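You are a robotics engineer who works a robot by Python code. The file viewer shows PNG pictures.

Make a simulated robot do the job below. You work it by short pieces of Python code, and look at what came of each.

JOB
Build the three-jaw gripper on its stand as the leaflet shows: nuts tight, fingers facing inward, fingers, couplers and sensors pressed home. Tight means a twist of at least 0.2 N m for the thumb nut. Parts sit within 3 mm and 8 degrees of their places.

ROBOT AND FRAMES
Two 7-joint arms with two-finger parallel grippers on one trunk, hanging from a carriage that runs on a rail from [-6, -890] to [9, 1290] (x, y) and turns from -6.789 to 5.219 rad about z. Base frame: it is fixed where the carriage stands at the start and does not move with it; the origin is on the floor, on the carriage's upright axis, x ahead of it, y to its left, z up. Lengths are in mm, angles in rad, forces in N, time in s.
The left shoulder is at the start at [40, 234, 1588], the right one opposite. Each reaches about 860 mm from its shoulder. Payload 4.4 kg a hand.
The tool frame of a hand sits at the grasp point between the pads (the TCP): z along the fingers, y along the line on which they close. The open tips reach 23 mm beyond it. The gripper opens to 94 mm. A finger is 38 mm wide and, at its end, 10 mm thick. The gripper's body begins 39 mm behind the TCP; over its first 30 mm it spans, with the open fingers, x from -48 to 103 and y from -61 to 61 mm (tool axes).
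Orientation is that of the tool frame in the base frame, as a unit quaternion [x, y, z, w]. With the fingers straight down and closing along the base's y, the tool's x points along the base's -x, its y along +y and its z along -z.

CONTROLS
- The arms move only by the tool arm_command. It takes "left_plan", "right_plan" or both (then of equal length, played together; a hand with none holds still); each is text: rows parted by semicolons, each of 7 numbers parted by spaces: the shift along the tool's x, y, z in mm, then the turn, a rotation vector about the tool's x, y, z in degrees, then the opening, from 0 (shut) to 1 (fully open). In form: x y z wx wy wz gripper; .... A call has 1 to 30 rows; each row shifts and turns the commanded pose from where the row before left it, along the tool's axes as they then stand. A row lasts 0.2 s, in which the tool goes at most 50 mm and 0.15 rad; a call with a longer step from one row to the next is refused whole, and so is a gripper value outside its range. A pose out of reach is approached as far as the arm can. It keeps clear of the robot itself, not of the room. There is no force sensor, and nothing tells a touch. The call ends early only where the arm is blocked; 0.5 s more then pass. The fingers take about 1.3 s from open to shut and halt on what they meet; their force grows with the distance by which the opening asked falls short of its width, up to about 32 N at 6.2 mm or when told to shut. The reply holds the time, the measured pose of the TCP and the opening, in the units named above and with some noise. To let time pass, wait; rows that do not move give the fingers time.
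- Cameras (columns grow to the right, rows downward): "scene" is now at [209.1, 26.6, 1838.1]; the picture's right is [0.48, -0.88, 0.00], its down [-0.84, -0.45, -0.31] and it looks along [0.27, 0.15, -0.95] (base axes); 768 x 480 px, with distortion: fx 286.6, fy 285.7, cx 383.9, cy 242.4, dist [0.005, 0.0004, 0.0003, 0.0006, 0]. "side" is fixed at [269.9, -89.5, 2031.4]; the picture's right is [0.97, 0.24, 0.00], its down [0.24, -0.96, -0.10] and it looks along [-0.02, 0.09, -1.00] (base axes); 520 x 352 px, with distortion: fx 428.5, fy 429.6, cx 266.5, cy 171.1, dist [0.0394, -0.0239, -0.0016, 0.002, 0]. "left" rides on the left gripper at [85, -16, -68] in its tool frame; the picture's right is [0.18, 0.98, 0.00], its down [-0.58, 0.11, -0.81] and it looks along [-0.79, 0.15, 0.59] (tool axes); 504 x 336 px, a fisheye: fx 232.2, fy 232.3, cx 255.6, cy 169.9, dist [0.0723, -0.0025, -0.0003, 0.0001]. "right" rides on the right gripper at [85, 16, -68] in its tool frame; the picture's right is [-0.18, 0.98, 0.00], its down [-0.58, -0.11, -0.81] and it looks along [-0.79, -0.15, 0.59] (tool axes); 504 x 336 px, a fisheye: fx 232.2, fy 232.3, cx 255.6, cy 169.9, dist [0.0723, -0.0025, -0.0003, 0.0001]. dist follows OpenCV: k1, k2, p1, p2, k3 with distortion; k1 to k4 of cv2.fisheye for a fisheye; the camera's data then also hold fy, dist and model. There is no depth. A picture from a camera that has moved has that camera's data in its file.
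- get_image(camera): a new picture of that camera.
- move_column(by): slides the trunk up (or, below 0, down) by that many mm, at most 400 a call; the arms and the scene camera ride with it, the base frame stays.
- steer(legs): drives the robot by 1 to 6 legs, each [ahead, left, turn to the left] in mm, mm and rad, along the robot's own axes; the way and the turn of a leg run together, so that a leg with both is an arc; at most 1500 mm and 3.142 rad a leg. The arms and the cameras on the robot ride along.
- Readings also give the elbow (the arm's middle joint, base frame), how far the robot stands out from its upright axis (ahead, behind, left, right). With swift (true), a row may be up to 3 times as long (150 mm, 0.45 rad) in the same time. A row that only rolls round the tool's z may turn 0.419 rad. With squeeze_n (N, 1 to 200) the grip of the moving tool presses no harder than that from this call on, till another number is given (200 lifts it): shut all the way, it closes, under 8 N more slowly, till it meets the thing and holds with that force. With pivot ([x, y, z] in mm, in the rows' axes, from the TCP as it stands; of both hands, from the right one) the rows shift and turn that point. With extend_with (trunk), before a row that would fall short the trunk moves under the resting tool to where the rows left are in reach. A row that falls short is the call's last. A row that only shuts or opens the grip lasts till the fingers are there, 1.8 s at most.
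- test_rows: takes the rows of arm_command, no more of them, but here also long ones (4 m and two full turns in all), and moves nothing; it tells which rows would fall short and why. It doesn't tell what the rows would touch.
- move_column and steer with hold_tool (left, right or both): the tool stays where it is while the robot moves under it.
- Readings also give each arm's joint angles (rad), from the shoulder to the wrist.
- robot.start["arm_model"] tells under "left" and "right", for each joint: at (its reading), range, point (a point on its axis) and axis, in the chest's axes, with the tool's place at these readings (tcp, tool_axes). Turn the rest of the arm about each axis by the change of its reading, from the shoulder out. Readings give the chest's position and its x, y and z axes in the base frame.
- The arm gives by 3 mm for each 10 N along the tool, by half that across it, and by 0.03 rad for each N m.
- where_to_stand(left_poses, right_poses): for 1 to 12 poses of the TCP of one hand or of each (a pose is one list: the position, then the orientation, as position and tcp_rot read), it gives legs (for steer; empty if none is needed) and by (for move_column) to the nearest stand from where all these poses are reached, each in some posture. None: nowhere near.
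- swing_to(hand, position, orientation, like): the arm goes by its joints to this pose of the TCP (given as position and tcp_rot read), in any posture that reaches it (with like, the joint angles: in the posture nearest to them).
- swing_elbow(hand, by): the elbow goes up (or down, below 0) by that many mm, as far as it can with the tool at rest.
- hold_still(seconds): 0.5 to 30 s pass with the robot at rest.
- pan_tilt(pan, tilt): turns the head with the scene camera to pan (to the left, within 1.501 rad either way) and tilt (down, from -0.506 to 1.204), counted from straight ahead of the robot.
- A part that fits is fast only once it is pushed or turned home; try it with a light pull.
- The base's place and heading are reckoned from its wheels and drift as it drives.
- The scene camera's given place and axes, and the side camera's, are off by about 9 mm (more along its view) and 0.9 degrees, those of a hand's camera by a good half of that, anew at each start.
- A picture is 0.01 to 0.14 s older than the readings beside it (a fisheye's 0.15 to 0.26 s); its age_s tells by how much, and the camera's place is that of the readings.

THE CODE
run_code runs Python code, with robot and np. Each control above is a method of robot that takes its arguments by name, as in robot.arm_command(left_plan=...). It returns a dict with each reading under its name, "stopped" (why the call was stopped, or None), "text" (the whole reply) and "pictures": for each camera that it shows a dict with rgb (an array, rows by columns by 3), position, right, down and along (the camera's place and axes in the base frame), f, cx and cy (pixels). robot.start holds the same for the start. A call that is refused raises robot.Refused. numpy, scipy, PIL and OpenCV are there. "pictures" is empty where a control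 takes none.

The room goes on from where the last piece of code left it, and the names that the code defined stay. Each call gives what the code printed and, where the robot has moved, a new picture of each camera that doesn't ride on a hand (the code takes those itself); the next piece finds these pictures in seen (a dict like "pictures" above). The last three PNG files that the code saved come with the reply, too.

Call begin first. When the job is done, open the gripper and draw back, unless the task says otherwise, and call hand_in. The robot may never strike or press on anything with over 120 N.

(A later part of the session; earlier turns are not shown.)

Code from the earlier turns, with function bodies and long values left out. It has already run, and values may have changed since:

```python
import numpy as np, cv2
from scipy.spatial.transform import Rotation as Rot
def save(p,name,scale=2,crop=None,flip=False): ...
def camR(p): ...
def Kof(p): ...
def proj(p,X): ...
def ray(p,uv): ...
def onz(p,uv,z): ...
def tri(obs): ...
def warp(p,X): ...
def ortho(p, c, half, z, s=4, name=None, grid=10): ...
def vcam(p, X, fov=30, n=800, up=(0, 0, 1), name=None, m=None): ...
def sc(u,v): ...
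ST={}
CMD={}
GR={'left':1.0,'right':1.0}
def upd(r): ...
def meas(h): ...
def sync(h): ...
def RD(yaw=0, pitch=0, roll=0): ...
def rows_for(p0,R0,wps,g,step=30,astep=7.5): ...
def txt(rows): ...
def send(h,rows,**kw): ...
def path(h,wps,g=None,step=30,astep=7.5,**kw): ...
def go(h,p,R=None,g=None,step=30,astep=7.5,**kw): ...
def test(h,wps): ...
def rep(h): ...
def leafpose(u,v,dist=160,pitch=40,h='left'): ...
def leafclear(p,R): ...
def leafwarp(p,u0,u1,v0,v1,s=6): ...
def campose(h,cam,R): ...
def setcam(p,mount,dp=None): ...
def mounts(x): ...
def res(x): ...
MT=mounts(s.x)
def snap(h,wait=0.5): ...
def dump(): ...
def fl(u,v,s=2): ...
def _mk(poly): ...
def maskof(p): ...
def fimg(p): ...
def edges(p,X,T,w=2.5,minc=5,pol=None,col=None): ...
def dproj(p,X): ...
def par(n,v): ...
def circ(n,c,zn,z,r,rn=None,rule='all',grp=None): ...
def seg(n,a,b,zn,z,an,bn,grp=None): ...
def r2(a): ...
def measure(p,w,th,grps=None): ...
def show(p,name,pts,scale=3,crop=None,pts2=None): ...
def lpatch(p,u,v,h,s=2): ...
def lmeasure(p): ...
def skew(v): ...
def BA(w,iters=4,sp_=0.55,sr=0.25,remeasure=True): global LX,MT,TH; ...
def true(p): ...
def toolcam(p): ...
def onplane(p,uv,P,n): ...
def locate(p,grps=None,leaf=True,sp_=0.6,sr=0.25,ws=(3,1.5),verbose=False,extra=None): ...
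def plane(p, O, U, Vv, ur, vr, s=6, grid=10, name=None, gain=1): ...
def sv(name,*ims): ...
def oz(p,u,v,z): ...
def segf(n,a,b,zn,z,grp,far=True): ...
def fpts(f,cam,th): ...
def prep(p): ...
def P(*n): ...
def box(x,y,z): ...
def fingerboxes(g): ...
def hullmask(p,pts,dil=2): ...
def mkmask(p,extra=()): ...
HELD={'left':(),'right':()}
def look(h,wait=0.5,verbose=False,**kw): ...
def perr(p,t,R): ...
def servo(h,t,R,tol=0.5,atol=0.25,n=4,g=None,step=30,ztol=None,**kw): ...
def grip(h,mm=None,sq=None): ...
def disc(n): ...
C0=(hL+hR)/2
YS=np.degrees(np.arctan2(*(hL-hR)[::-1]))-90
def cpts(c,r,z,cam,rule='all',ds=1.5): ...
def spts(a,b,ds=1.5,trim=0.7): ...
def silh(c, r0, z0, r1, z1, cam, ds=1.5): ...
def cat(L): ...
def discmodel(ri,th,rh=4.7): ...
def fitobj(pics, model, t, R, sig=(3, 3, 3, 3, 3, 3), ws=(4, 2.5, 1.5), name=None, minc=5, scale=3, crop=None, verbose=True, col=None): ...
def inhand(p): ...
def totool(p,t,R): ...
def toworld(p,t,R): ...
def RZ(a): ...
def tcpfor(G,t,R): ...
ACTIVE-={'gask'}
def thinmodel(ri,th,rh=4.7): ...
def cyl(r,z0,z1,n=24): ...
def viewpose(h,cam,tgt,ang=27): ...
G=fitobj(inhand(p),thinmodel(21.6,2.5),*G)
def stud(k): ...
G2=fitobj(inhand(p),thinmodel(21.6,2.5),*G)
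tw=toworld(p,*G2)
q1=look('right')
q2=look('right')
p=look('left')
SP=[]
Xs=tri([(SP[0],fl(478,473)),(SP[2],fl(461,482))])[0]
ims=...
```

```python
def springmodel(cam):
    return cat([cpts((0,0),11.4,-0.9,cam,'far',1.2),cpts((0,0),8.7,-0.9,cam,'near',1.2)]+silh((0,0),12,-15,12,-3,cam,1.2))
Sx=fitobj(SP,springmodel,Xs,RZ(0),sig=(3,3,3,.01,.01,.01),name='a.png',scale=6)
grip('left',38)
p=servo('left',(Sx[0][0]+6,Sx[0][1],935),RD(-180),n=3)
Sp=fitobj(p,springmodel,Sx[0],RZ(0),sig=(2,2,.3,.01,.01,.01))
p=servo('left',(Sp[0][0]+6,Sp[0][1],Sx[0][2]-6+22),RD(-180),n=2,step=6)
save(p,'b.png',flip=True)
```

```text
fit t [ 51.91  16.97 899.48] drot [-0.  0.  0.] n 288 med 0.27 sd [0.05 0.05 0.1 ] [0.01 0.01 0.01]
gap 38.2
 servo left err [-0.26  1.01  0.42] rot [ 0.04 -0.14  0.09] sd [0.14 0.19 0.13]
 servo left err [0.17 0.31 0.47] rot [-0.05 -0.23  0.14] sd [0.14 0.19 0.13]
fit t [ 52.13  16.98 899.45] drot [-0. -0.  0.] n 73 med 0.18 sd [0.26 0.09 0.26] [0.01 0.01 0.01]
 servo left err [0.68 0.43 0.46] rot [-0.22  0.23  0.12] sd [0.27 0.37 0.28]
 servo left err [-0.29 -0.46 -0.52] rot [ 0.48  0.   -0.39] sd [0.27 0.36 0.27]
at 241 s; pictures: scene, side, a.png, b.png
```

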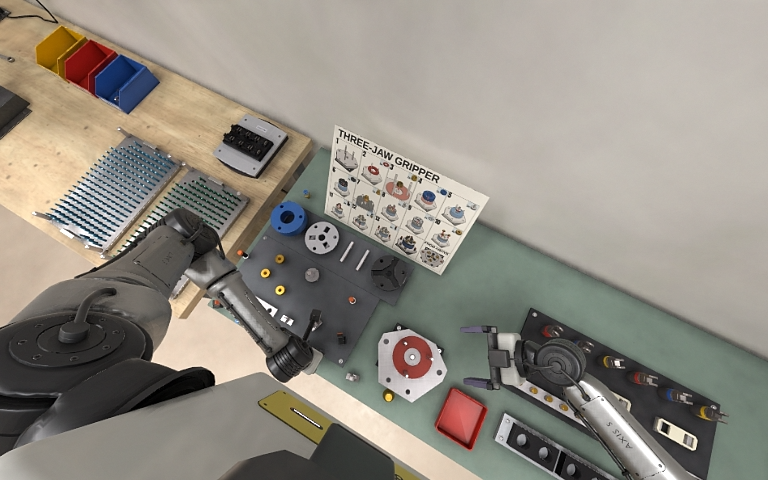

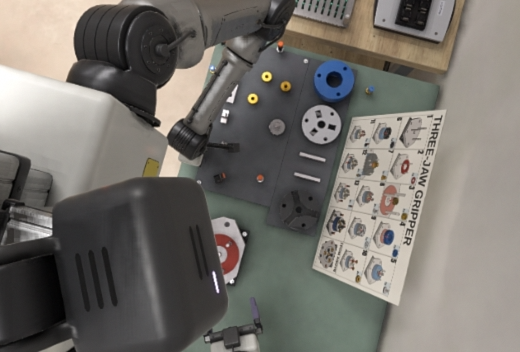

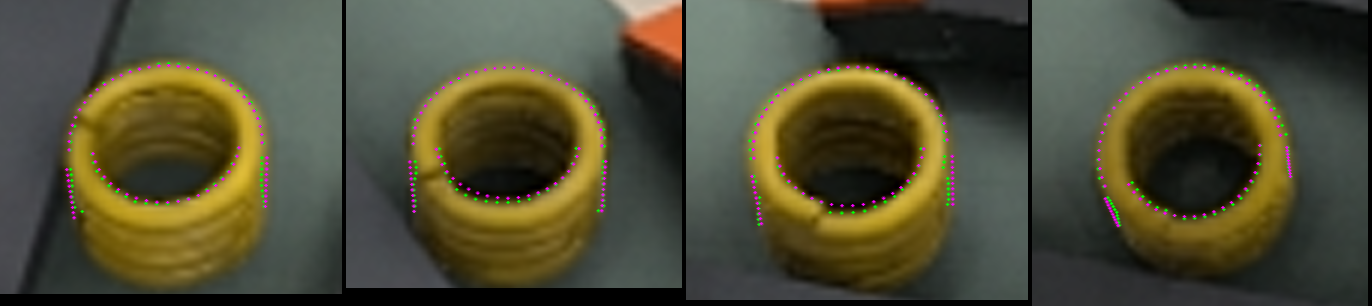

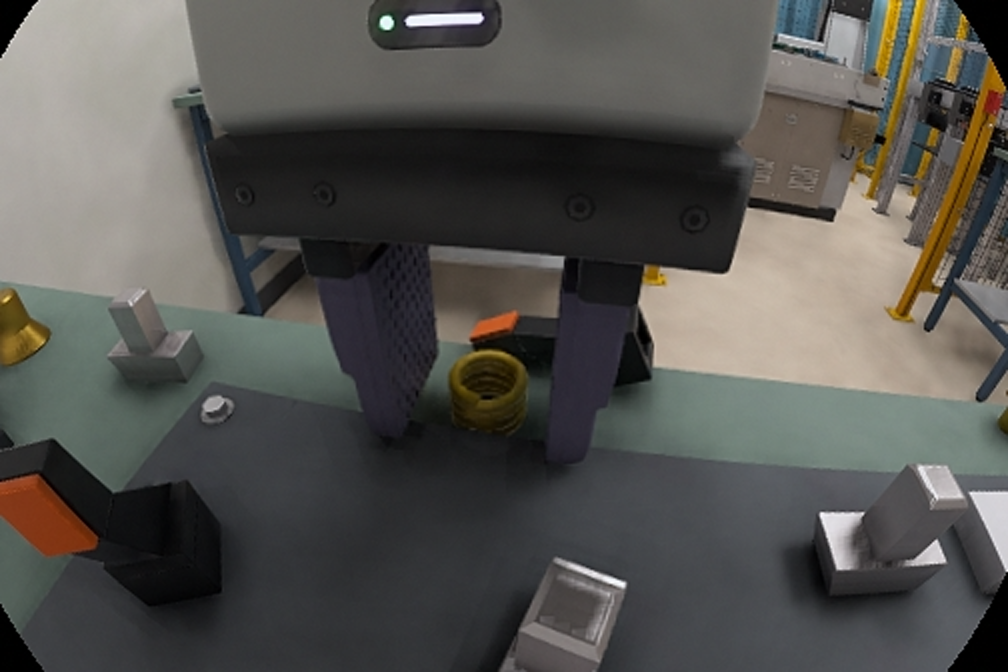

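```python
G0=totool(p,*Sp); print(G0[0])
grip('left',0,12)
go('left',CMD['left'][0]+[0,0,50],step=10)
p=look('left')
G=fitobj(inhand(p),springmodel,*G0,sig=(2,2,.4,1,1,.01),name='a.png',scale=6)
HELD['left']=(G[0]+G[1].apply(cyl(13,0,-20)),)
go('left',CMD['left'][0]+[30,-20,100])
Rt=RD(-180)
def tcpat(G,t,Rt): return np.array(t,float)-Rt.apply(G[0]),Rt
T=tcpat(G,np.r_[C0,1050],Rt)
go('left',*T); rep('left')
p=servo('left',*tcpat(G,np.r_[C0,1025],Rt),n=2)
show(p,'b.png',p['ee'],2);
```

```text
[-5.71 -0.29 15.52]
gap 22.8
fit t [-5.66 -0.78 15.66] drot [ 0.05  1.23 -0.  ] n 28 med 0.28 sd [0.41 0.2  0.38] [0.7  0.59 0.01]
left pos [ 185.7 -231.8 1056.6] err [-3.25  0.34 -9.06] rot err [ 0.34  0.   -0.23] gap 22.8 q [0.672, 0.129, -1.728, 2.019, 0.654, -1.737, -1.258] chest z 1486.8
 servo left err [-3.64  1.21 -9.51] rot [ 0.11 -0.04 -0.19] sd [0.11 0.14 0.12]
 servo left err [ 0.01  0.41 -0.03] rot [ 0.14 -0.16 -0.2 ] sd [0.11 0.15 0.14]
at 253 s; pictures: scene, side, a.png, b.png
```

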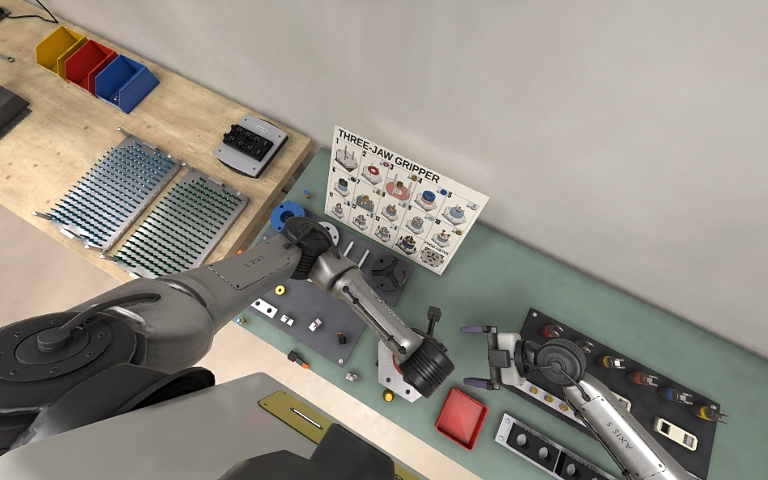

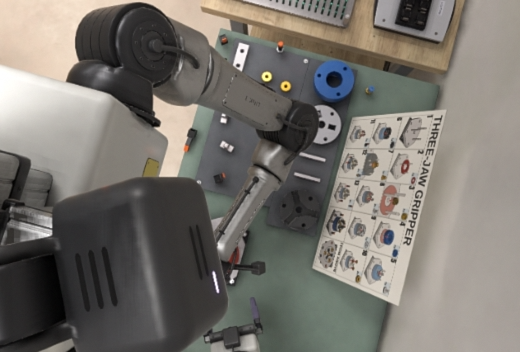

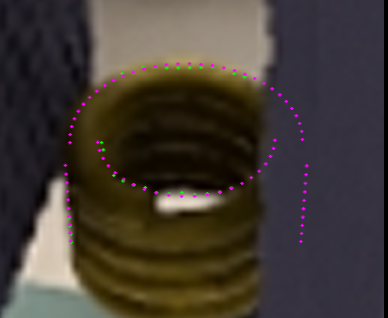

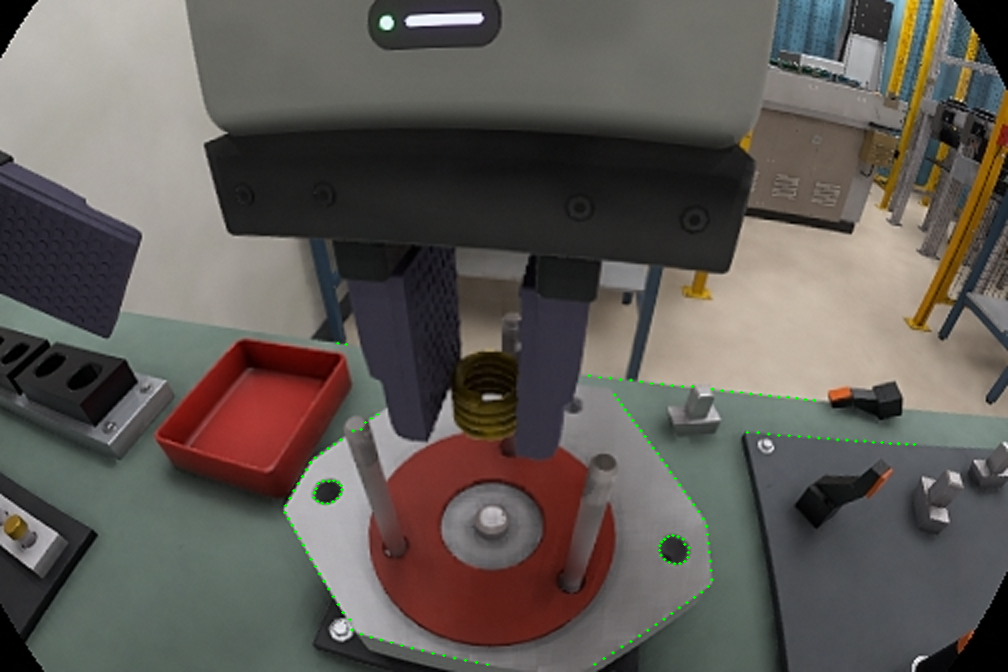

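```python
print([k for k in ST]); 
STDK=set(robot.start.keys())|{'left joints allow a turn about the tool\'s z of','right joints allow a turn about the tool\'s z of'}
def send(h,rows,**kw):
    for i in range(0,len(rows),30):
        r=upd(robot.arm_command(**{h+'_plan':txt(rows[i:i+30])},**kw))
        ex_={k:v for k,v in r.items() if k not in STDK}
        odd=[l for l in r['text'].split('\n') if l.split(':')[0] not in STDK]
        if ex_ or odd: print('NOTE',ex_,odd)
        if r['stopped']:
            print('STOPPED',r['stopped']); return r
    return r
def path(h,wps,g=None,step=30,astep=7.5,chk=4.5,**kw):
    if g is not None: GR[h]=g
    p0,R0=CMD[h]
    r=send(h,rows_for(p0,R0,wps,GR[h],step,astep),**kw)
    if r['stopped']: sync(h); raise RuntimeError('stopped '+str(r['stopped'])+' '+r['text'])
    CMD[h]=(np.array(wps[-1][0],float),wps[-1][1])
    m=meas(h); e=m[0]-CMD[h][0]; a=np.degrees((m[1]*CMD[h][1].inv()).magnitude())
    if chk and (np.abs(e).max()>chk or a>2): raise RuntimeError('off by %s, %.1f deg\n%s'%(e,a,r['text']))
    return r
q=look('right')
Sw=toworld(p,*G); print(Sw[0])
T=tcpat(G,np.r_[C0,0],Rt); T[0][2]=990
p=servo('left',*T,n=2,step=8)
T[0][2]=978.5
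p=servo('left',*T,n=3,step=4,tol=0.4)
q=look('right',verbose=True)
Sw=toworld(p,*G); print(Sw[0]-np.r_[C0,0])
sv('a.png',show(p,None,None,4,(160,40,340,200)),show(q,None,None,5,(200,0,360,120)))
```

```text
['stopped', 'text', 'time', 'left_position', 'left_tcp_rot', 'left_finger_gap', 'left_joint angles', 'left_elbow', 'right_position', 'right_tcp_rot', 'right_finger_gap', 'right_joint angles', 'right_elbow', 'trunk travel left (down, up)', 'robot x, y, heading', 'stands out', 'chest position', 'chest axes', 'head pan, tilt', "left joints allow a turn about the tool's z of", "right joints allow a turn about the tool's z of", 'left hand out of reach, approached as far as the arm can']
[ 183.34 -230.89 1024.96]
 servo left err [ 0.07 -0.55 -0.27] rot [ 0.32 -0.01  0.02] sd [0.06 0.1  0.1 ]
 servo left err [ 0.32 -0.05  0.19] rot [-0.24 -0.02  0.03] sd [0.06 0.1  0.1 ]
 servo left err [ 0.12 -0.01  0.31] rot [-0.19  0.01 -0.07] sd [0.06 0.1  0.09]
loc right 119 n 8 leaf 0 med 0.08 dp [ 0.67 -0.01 -0.35 -0.03 -0.08 -0.06] sd [0.36 0.6  0.54]
[  0.12  -0.05 963.15]
at 259 s; pictures: scene, side, a.png
```

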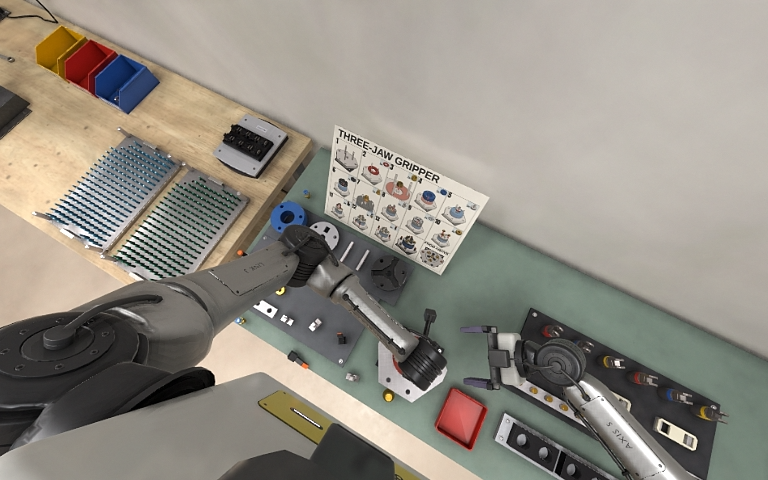

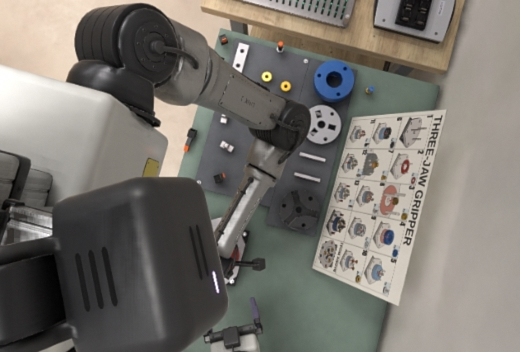

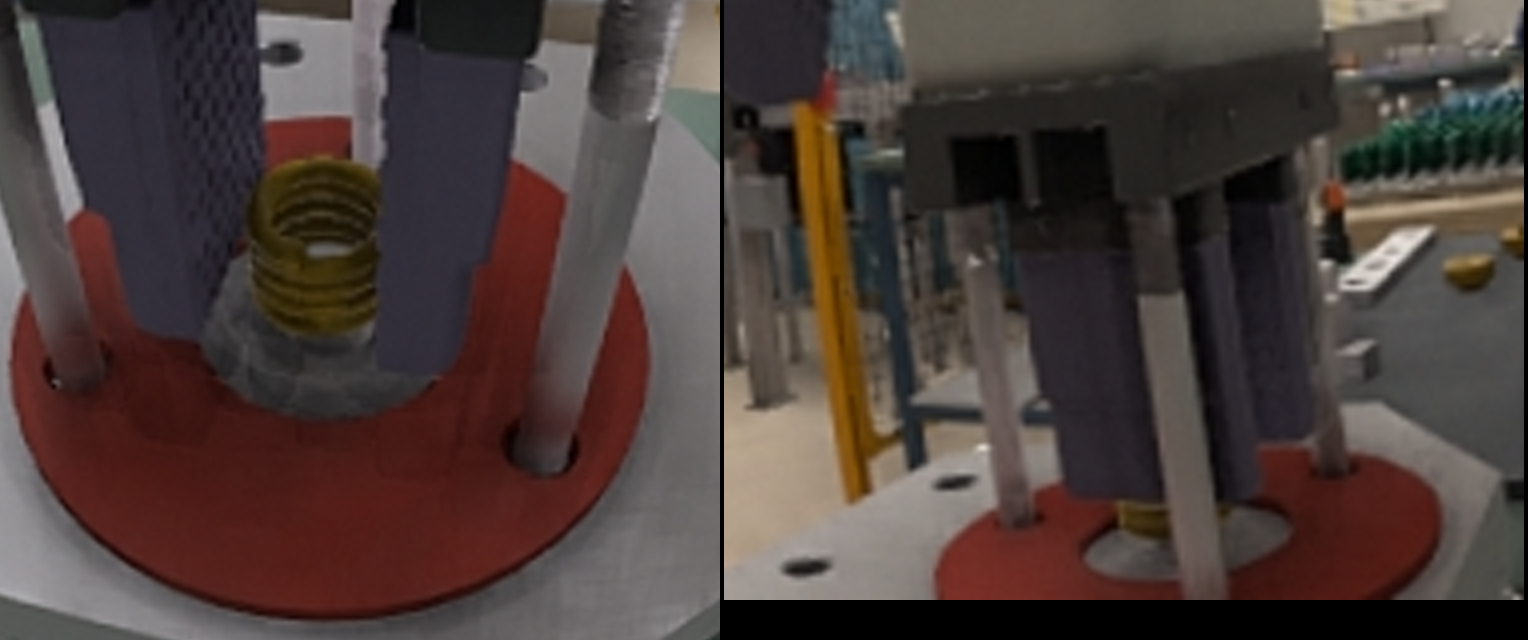

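```python
grip('left',30); HELD['left']=()
p1=look('left')
go('left',CMD['left'][0]+[0,0,40],step=10)
p=look('left');q=look('right')
fitobj(p,springmodel,np.r_[C0,955.5],RZ(0),sig=(3,3,1,2,2,.01))
sv('a.png',show(p,None,None,4,(160,10,340,170)),show(q,None,None,5,(200,0,360,120)))
```

```text
gap 29.7
fit t [ 184.44 -230.76  955.2 ] drot [-1.48  1.04 -0.  ] n 73 med 0.19 sd [0.44 0.14 0.62] [0.78 0.97 0.01]
at 263 s; pictures: scene, side, a.png
```

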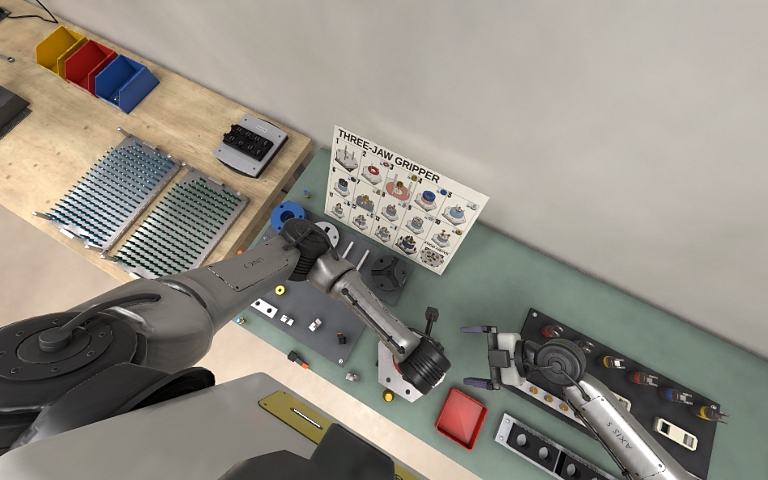

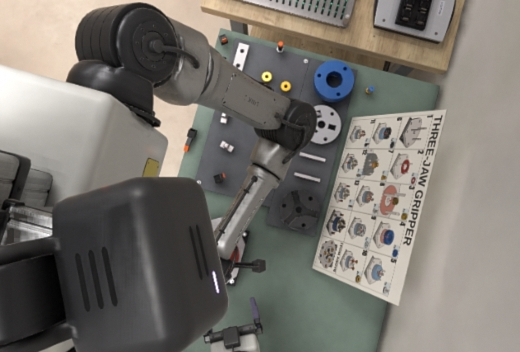

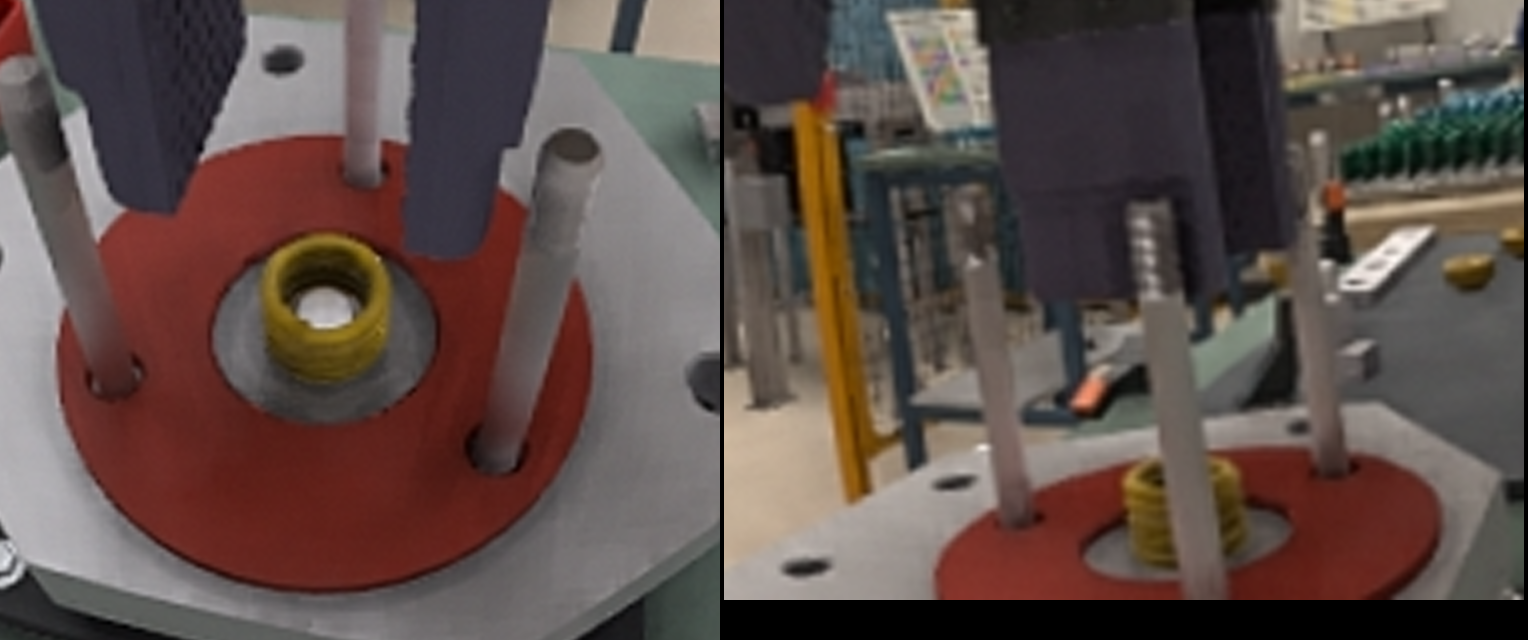

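```python
go('left',CMD['left'][0]+[0,0,45],step=20)
go('left',(280,-50,1060),RD(-90))
go('left',(385,284,1010),RD(-90))
grip('left',52,200)
ch=disc('hous')[0]
p=servo('left',(ch[0]+31,ch[1],962),RD(-90),n=3)
p=servo('left',(ch[0]+31,ch[1],943),RD(-90),n=1,step=4)
show(p,'a.png',p['ee'],2);
```

```text
gap 51.4
 servo left err [ 0.33 -1.34 -1.14] rot [-0.29 -0.03 -0.11] sd [0.07 0.11 0.13]
 servo left err [ 0.82 -0.01  0.02] rot [ 0.17  0.21 -0.06] sd [0.07 0.1  0.13]
 servo left err [ 0.27  0.83 -0.01] rot [ 0.11  0.18 -0.14] sd [0.07 0.11 0.13]
 servo left err [-0.24  0.97 -0.89] rot [-0.04 -0.09  0.1 ] sd [0.05 0.12 0.12]
at 276 s; pictures: scene, side, a.png
```

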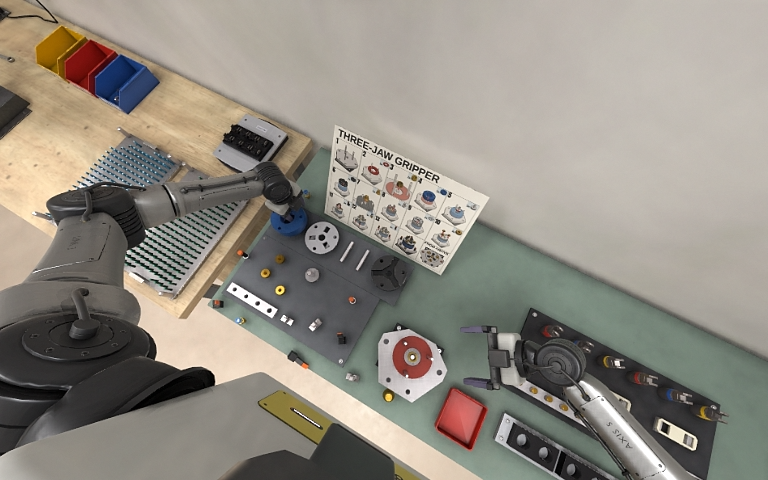

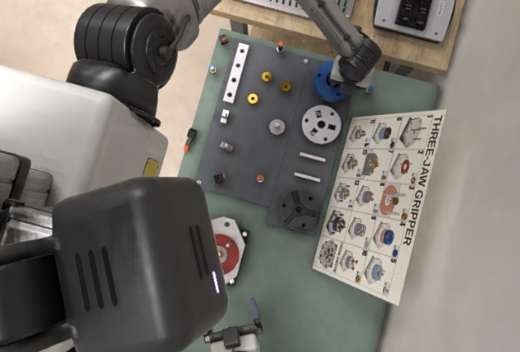

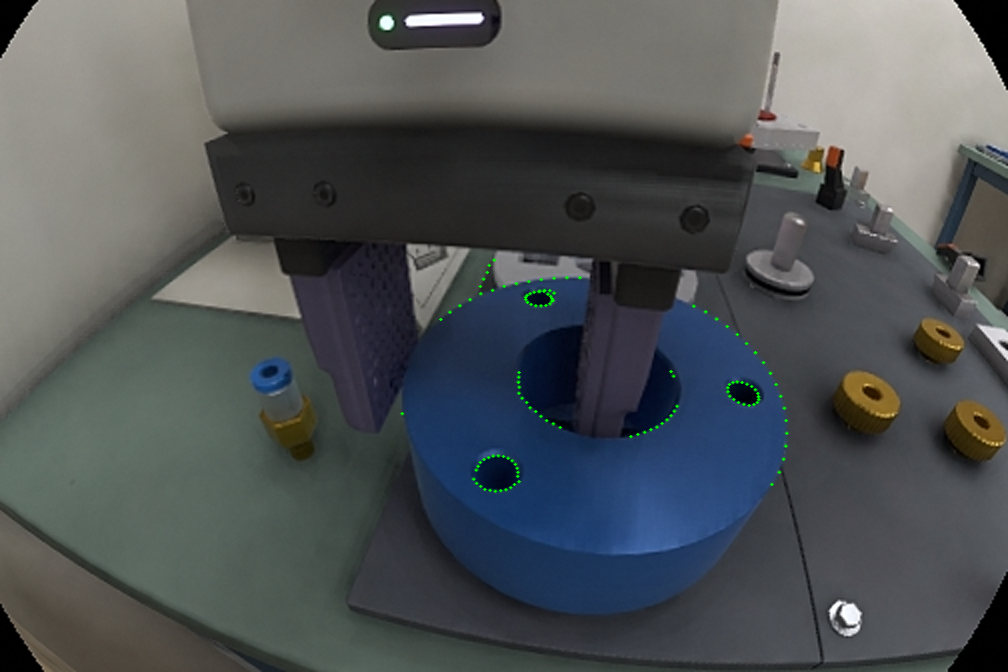

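```python
go('left',CMD['left'][0]+[0,-0.7,0.5])
p=look('left')
def housmodel(th):
    def m(cam):
        L=[cpts((0,0),52.25,0,cam,'far',2.5),cpts((0,0),52.1,-th,cam,'near',2.5),cpts((0,0),21.6,0,cam,'all')]+silh((0,0),52.1,-th+1,52.1,-1,cam,2)
        for k in range(3): L.append(cpts(r2(180+120*k)@(41,0),4.66,0,cam))
        return cat(L)
    return m
G0=totool(p,np.r_[ch,933.85],RZ(-0.4)); print(G0[0])
for th in (31,32,33,34): fitobj(inhand(p),housmodel(th),*G0)
ACTIVE-={'hous'}
grip('left',0,200)
go('left',CMD['left'][0]+[0,0,25],step=8,chk=6)
p=look('left'); rep('left')
G=fitobj(inhand(p),housmodel(33),*G0,name='a.png')
```

```text
[ -0.02 -31.32   9.18]
fit t [ -0.06 -31.19   9.3 ] drot [ 0.16 -0.34  0.06] n 219 med 0.27 sd [0.06 0.05 0.07] [0.1  0.09 0.11]
fit t [ -0.16 -31.19   9.37] drot [ 0.18 -0.39  0.1 ] n 218 med 0.19 sd [0.05 0.05 0.07] [0.1  0.09 0.11]
fit t [ -0.35 -31.23   9.47] drot [ 0.23 -0.48  0.15] n 216 med 0.20 sd [0.05 0.04 0.07] [0.1  0.09 0.12]
fit t [ -0.48 -31.26   9.57] drot [ 0.26 -0.59  0.21] n 215 med 0.26 sd [0.06 0.05 0.07] [0.1  0.1  0.12]
gap 40.6
left pos [387.9 284.1 965.5] err [-0.24  0.36 -3.  ] rot err [ 0.   -0.32  0.08] gap 40.6 q [0.375, 1.073, -1.004, 1.546, 1.044, -1.038, -1.11] chest z 1486.7
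fit t [ -0.11 -31.17   9.45] drot [ 0.21 -0.45  0.36] n 210 med 0.19 sd [0.05 0.05 0.07] [0.1  0.09 0.12]
at 285 s; pictures: scene, side, a.png
```

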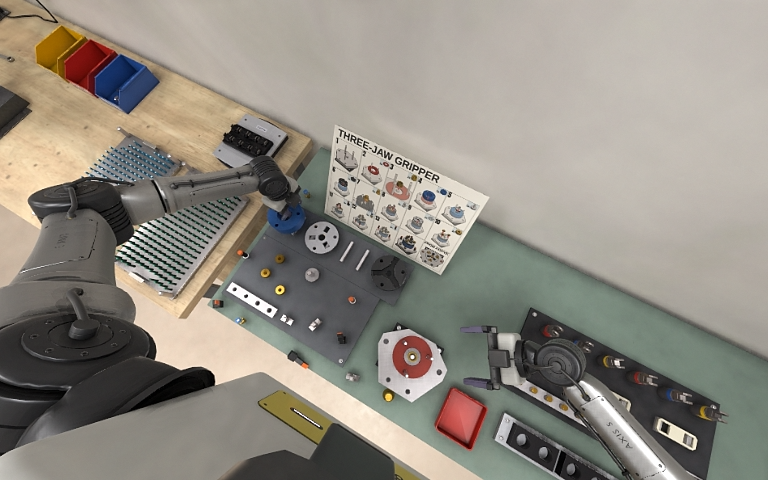

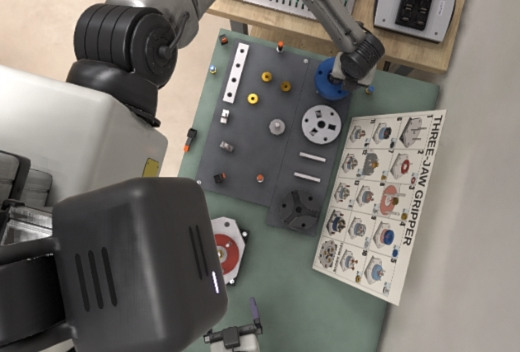

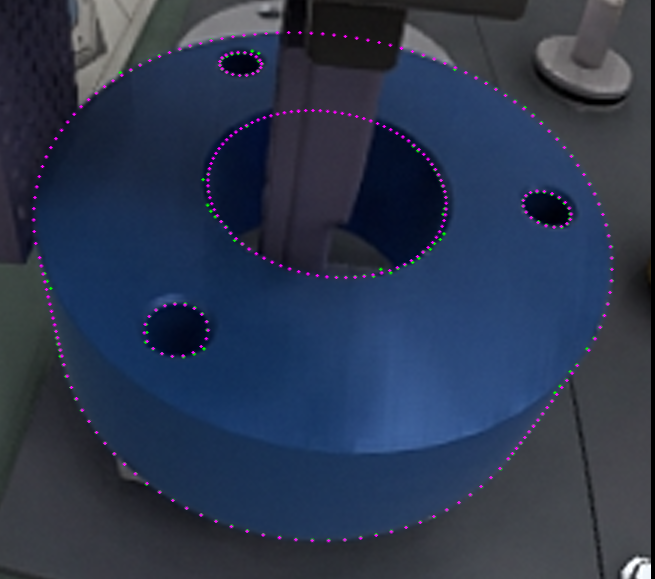

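```python
G=(np.array([0.1,-31.25,9.2]),Rot.from_euler('z',0.15,degrees=True)*G0[1])
HELD['left']=(G[0]+G[1].apply(cyl(53,0,-33)),)
go('left',CMD['left'][0]+[-15,0,110],step=20,chk=6)
T=tcpfor(G,np.r_[C0,1068],RZ(YS))
go('left',*T,step=25,chk=6)
p=servo('left',*tcpfor(G,np.r_[C0,1062],RZ(YS)),n=2)
fitobj(inhand(p),housmodel(33),*G)
p=servo('left',*tcpfor(G,np.r_[C0,1053],RZ(YS)),n=3,tol=0.4)
q=look('right')
tw=toworld(p,*G); print('housing',tw[0]-np.r_[C0,0],tw[1].as_euler('xyz',degrees=True))
show(p,'a.png',p['ee'],2);show(q,'b.png',None,5,(170,0,380,150));
```

```text
servo left err [ 0.53  0.65 -2.16] rot [-0.13 -0.32 -0.11] sd [0.18 0.21 0.19]
 servo left err [-0.37  0.13  0.1 ] rot [ 0.09 -0.01  0.39] sd [0.18 0.21 0.18]
fit t [ -0.22 -31.21   9.62] drot [ 0.21 -0.47  0.23] n 213 med 0.16 sd [0.05 0.04 0.07] [0.1  0.09 0.11]
 servo left err [-0.24 -0.14 -0.87] rot [ 0.13 -0.02  0.34] sd [0.17 0.21 0.18]
 servo left err [-0.14  0.09  0.23] rot [-0.08  0.11 -0.13] sd [0.17 0.2  0.17]
housing [  -0.16    0.14 1053.29] [-0.09  0.11 -0.57]
at 300 s; pictures: scene, side, a.png, b.png
```

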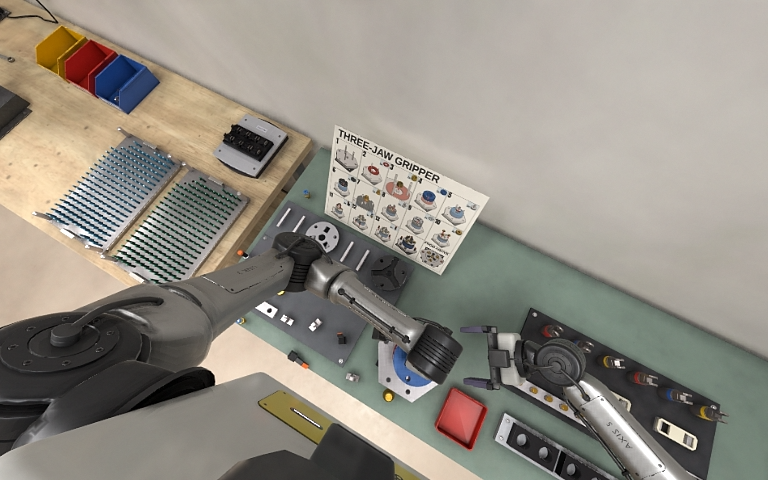

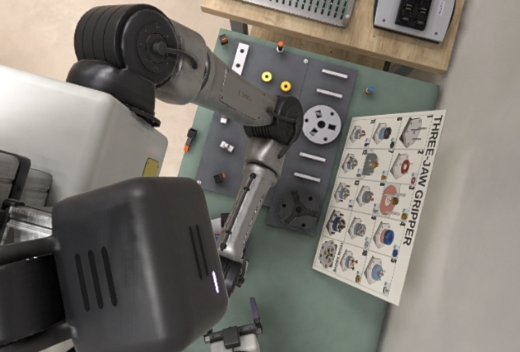

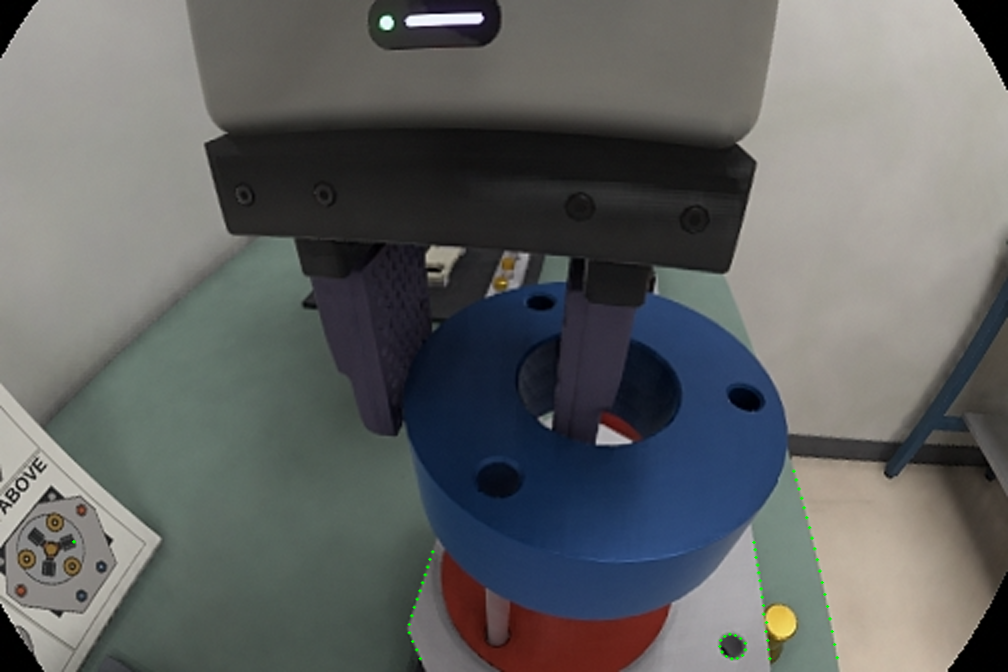

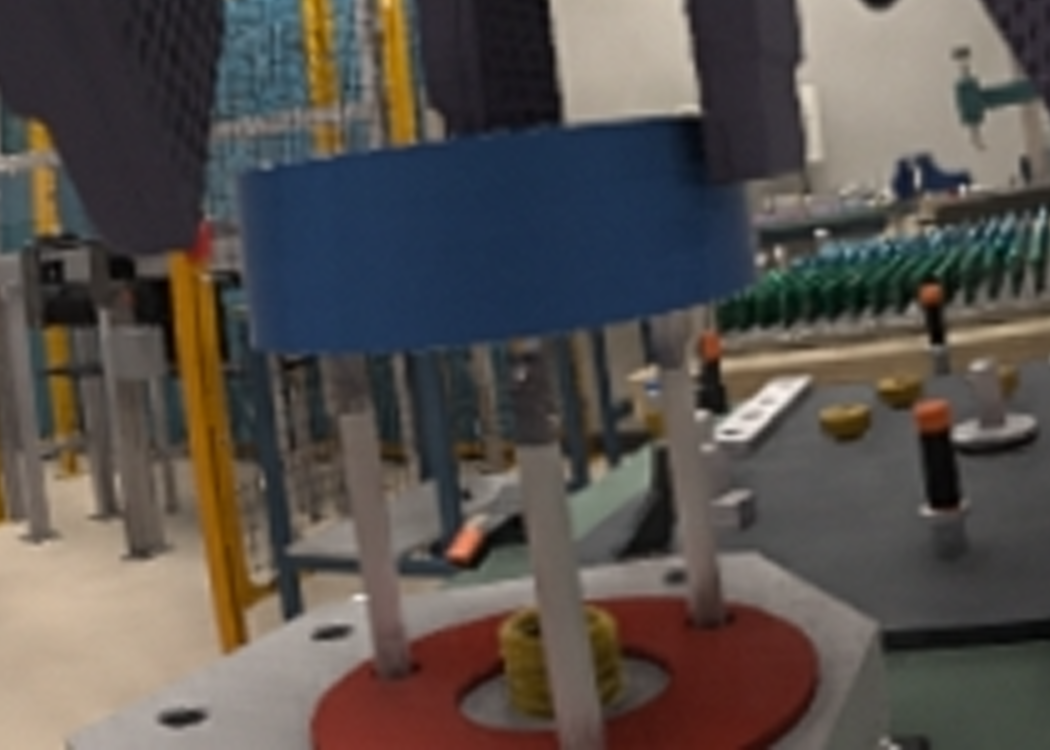

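```python
def descend(h,G,zs,model=None,tolz=1.8,xy=None,step=3):
    xy=C0 if xy is None else xy
    p=look(h); tw=toworld(p,*G)
    for z in zs:
        d=np.r_[(xy-tw[0][:2])*0.6,z-tw[0][2]]
        go(h,CMD[h][0]+d,step=step,chk=7)
        p=look(h); tw=toworld(p,*G)
        print('aim',z,'obj',tw[0]-np.r_[xy,0],tw[1].as_euler('xyz',degrees=True),'lag',round(p['t'][2]-CMD[h][0][2],2))
        if model: fitobj(inhand(p),model,*G)
        if tw[0][2]-z>tolz: print('BLOCKED'); break
    return p
p=descend('left',G,[1043,1030,1010,990,976],housmodel(33))
q=look('right');sv('a.png',show(p,None,None,3,(100,0,340,220)),show(q,None,None,4,(180,0,380,150)))
```

```text
aim 1043 obj [   0.19    0.54 1043.86] [-0.11  0.12 -0.57] lag 1.1
fit t [ -0.2  -31.18   9.63] drot [ 0.25 -0.5   0.21] n 216 med 0.15 sd [0.05 0.04 0.07] [0.1  0.09 0.12]
aim 1030 obj [  -0.7    -0.61 1029.61] [-0.03  0.   -0.56] lag 0.78
fit t [ -0.18 -31.16   9.61] drot [ 0.31 -0.57  0.3 ] n 219 med 0.16 sd [0.05 0.04 0.07] [0.1  0.1  0.12]
aim 1010 obj [  -0.31   -0.69 1009.84] [-0.09  0.06 -0.6 ] lag 0.59
fit t [ -0.19 -31.12   9.57] drot [ 0.36 -0.57 -0.07] n 217 med 0.17 sd [0.05 0.04 0.07] [0.1  0.1  0.12]
aim 990 obj [  0.19   0.69 990.17] [-0.08  0.1  -0.47] lag 0.74
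fit t [ -0.19 -31.14   9.62] drot [ 0.29 -0.57  0.09] n 216 med 0.18 sd [0.06 0.04 0.07] [0.11 0.11 0.13]
aim 976 obj [  0.16  -0.5  975.81] [-0.09  0.09 -0.55] lag 0.56
fit t [ -0.25 -31.21   9.65] drot [ 0.14 -0.46  0.09] n 209 med 0.19 sd [0.06 0.05 0.07] [0.11 0.1  0.13]
at 315 s; pictures: scene, side, a.png
```

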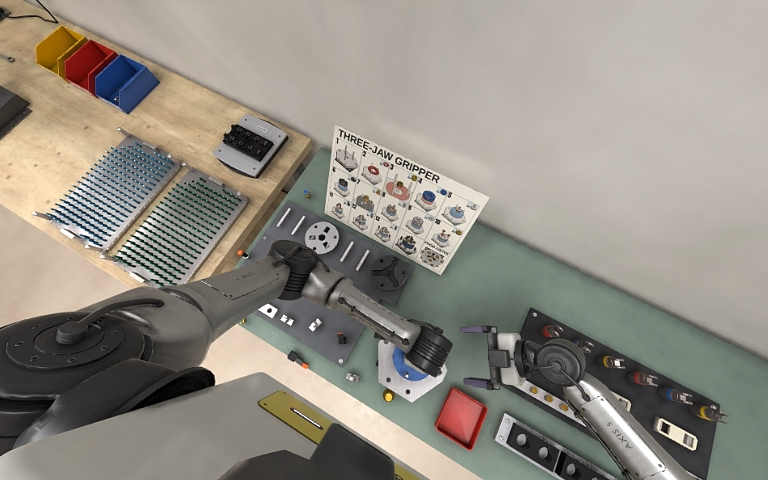

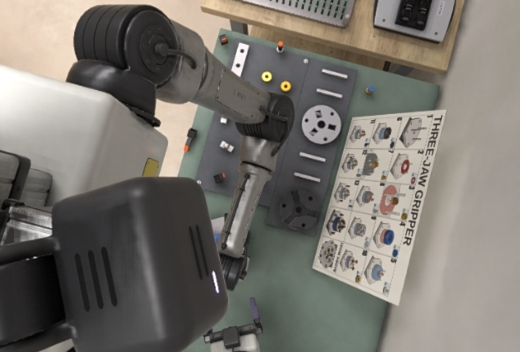

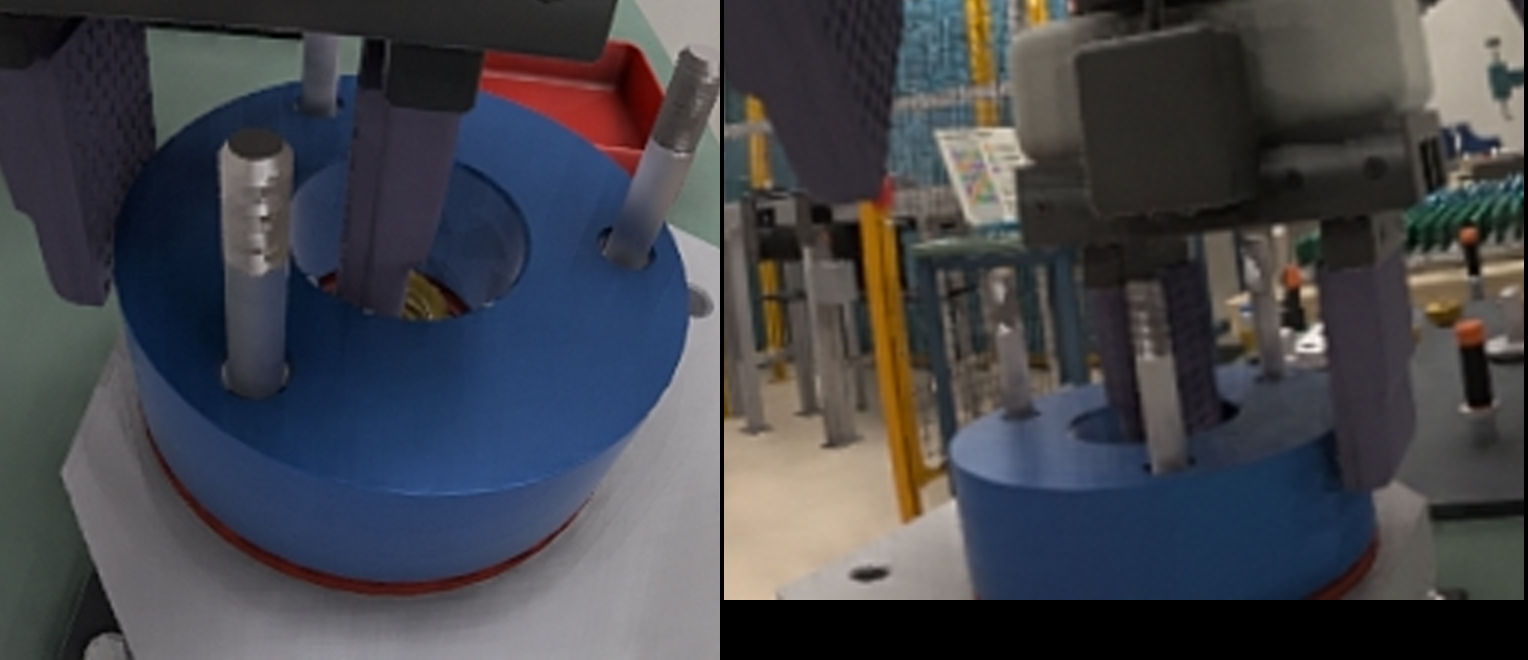

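```python
p=descend('left',G,[972.5,970.5],None,step=1.5)
grip('left',52); HELD['left']=()
go('left',CMD['left'][0]+[0,0,85],step=12)
p=look('left'); Hs=fitobj(p,housmodel(33),np.r_[C0,972],RZ(YS),name='a.png')
go('left',(245,60,1060),RD(-90),g=1)
PP=[]
for w in [((245,125,975),RD(-90,0)),((245,130,975),RD(-180,0)),((235,130,975),RD(-135,25))]:
    go('left',*w); PP.append(look('left',verbose=True))
save(PP[0],'b.png',flip=True);save(PP[2],'c.png',flip=True)
```

```text
aim 972.5 obj [ -0.09   0.19 974.11] [-0.03 -0.02 -0.63] lag 2.19
aim 970.5 obj [ -0.05   0.18 974.1 ] [-0.01  0.03 -0.63] lag 5.76
BLOCKED
gap 51.7
fit t [ 183.09 -231.9   972.55] drot [-0.99  0.12 -0.29] n 242 med 0.24 sd [0.06 0.09 0.16] [0.21 0.22 0.18]
loc left 145 n 172 leaf 0 med 0.15 dp [ 0.48  0.73 -0.4   0.12  0.1   0.01] sd [0.17 0.09 0.08]
loc left 146 n 157 leaf 0 med 0.15 dp [-0.59  0.11 -0.46  0.05 -0.22 -0.08] sd [0.21 0.25 0.12]
loc left 147 n 101 leaf 0 med 0.12 dp [-0.22  0.74 -0.41  0.06  0.15  0.08] sd [0.22 0.18 0.17]
at 335 s; pictures: scene, side, a.png, b.png, c.png
```

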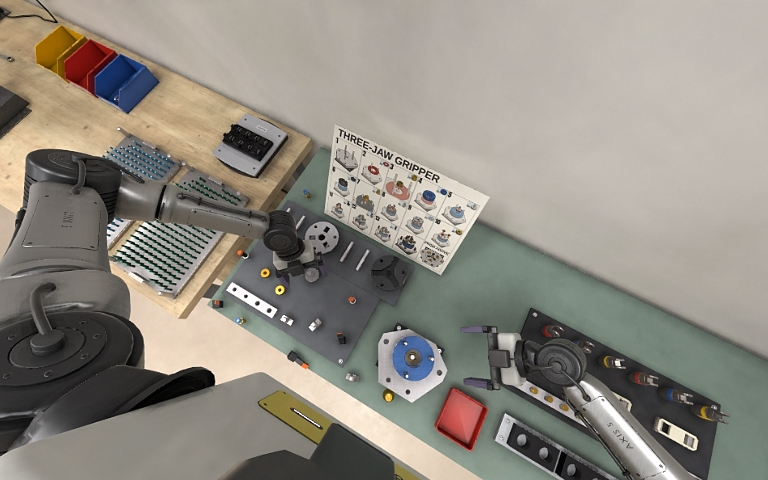

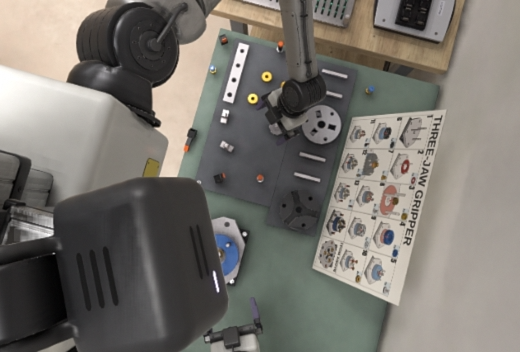

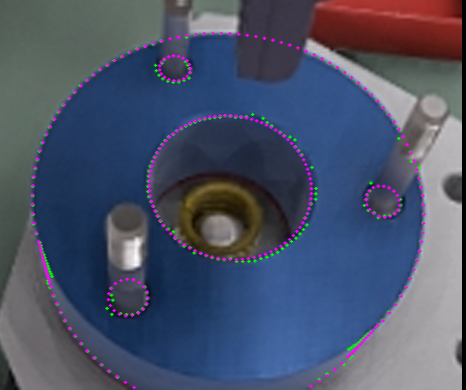

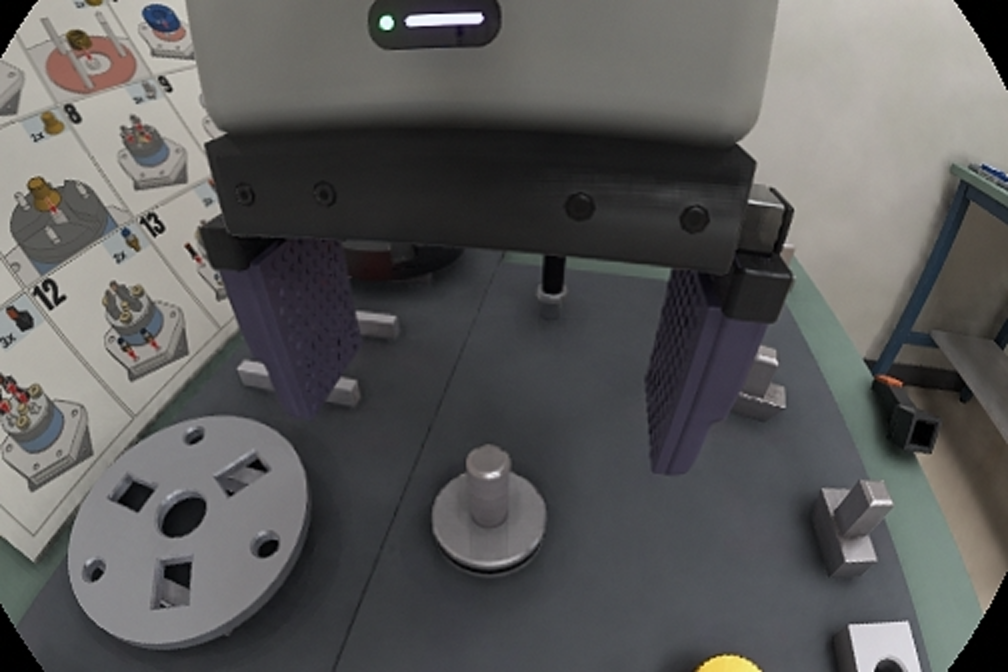

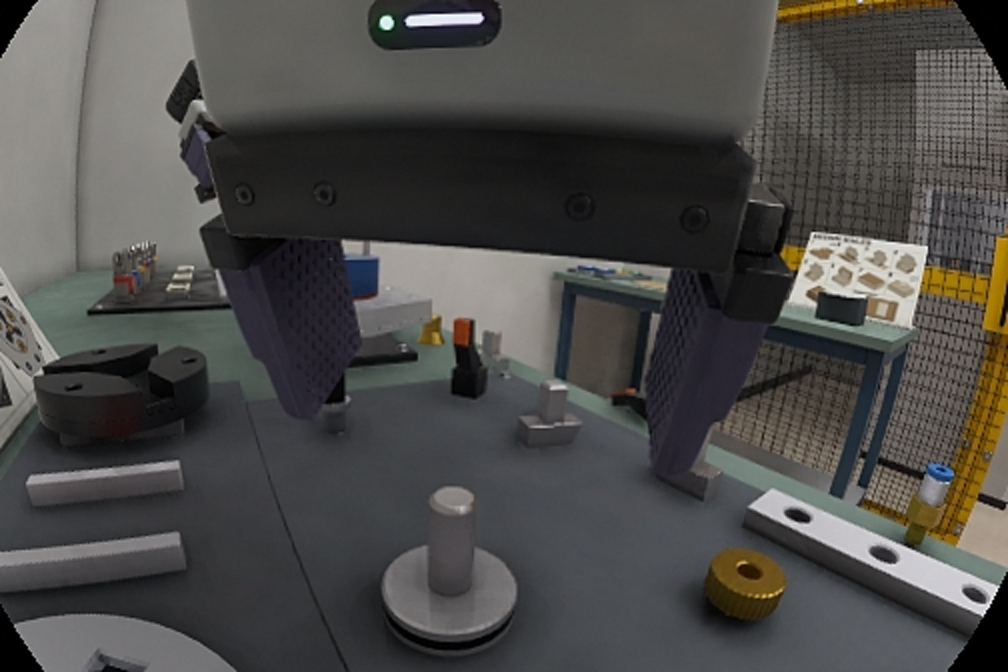

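```python
VS=[P('V%dx'%i,'V%dy'%i) for i in range(8)]
def locate2(p,extra=(),ws=(3,1.5),verbose=True,studs=None):
    # localize a low-angle picture on the stand alone
    p['dp']=np.zeros(6); setcam(p,MT[p['hand']],p['dp'])
    for w in ws:
        cam=p['position'];L=[spts(np.r_[VS[i],936.2],np.r_[VS[(i+1)%8],936.2],3,2) for i in range(8)]
        L+=[cpts(P(n+'x',n+'y'),P(n[0]+'r')[0],936.2,cam) for n in('hL','hR','cL','cR')]
        if studs is not None:
            for k in range(3): L+=silh(stud(k),4,studs,4,1013,cam,2)
        X,T=cat(L+list(extra))
        # hide what lies behind the stack
        d=X-cam; s=np.clip(((np.r_[C0]-cam[:2])@d[:,:2].T)/(d[:,:2]**2).sum(1),0,1); cp=cam+d*s[:,None]
        hid=(np.linalg.norm(cp[:,:2]-C0,axis=1)<54)&(cp[:,2]<STACK+2)&(X[:,2]<STACK)
        X,T=X[~hid],T[~hid]
        ok,e,n,g=edges(p,X,T,w,6);X0,e0,n0=X[ok],e[ok],n[ok]
        for it in range(6):
            u,J=dproj(p,X0);r=((u-e0)*n0).sum(1);g=np.einsum('ni,nij->nj',n0,J)
            A=np.c_[-g,-np.cross(X0-(p['pt']+p['dp'][:3]),g)/200];W=4/(1+(r/(0.35*max(1,3-it)))**2)
            Wp=np.array([1/.6**2]*3+[1/.25**2]*3);H=A.T@(A*W[:,None])+np.diag(Wp)
            p['dp']=p['dp']+np.linalg.solve(H,-A.T@(W*r)-Wp*p['dp']);setcam(p,MT[p['hand']],p['dp'])
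    p['sd']=np.sqrt(np.diag(np.linalg.inv(H)));p['ee']=e0;p['t'],p['Rw']=true(p)
    if verbose: print('loc2 n',len(X0),'med %.2f'%np.median(np.abs(r)),p['dp'],p['sd'][:3])
    return p
def side(p,c,ur,zr,s=8,gain=1,grid=10):
    d=np.r_[np.array(c[:2])-p['position'][:2],0];d/=np.linalg.norm(d)
    return plane(p,(c[0],c[1],0),np.cross(d,(0,0,1)),(0,0,1),ur,zr,s,grid,gain=gain)
STACK=973
q=look('right'); locate2(q,studs=980)
def ringz(p,r,zs,rule,c=None,col=None):
    o=[]
    for z in zs:
        X,T=cpts(C0 if c is None else c,r,z,p['position'],rule,2); u=proj(p,X); u2=proj(p,X+[0,0,0.7]);u1=proj(p,X-[0,0,0.7])
        f=lambda u:cv2.remap(fimg(p),u[None,:,0].astype(np.float32),u[None,:,1].astype(np.float32),cv2.INTER_CUBIC)[0]
        o.append(np.median(np.linalg.norm(f(u2)-f(u1),axis=1)))
    o=np.array(o);k=[i for i in range(1,len(o)-1) if o[i]>o[i-1] and o[i]>=o[i+1] and o[i]>0.25*o.max()]
    return [(round(float(zs[i]),2),int(o[i])) for i in k]
print('near',ringz(q,52,np.arange(932,980,.2),'near'));print('far',ringz(q,52,np.arange(965,980,.2),'far'))
show(q,'a.png',q['ee'],4,(140,0,420,150))
Xp=tri([(PP[0],fl(489,459)),(PP[2],fl(452,495))]);print(Xp)
sv('b.png',side(PP[2],Xp[0],(-30,30),(870,945),9),side(PP[0],Xp[0],(-30,30),(860,945),9))
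```

```text
loc2 n 142 med 0.21 [ 0.46  0.05 -0.54  0.02 -0.19 -0.13] [0.21 0.32 0.25]
near [(974.6, 36)]
far [(971.0, 4), (974.0, 17), (974.8, 16), (975.2, 16), (975.8, 14), (976.2, 13), (976.8, 11), (977.2, 11), (977.6, 10), (978.4, 8), (979.0, 7)]
(array([242.91, 130.12, 932.21]), array([0.27, 0.27]))
at 336 s; pictures: scene, side, a.png, b.png
```

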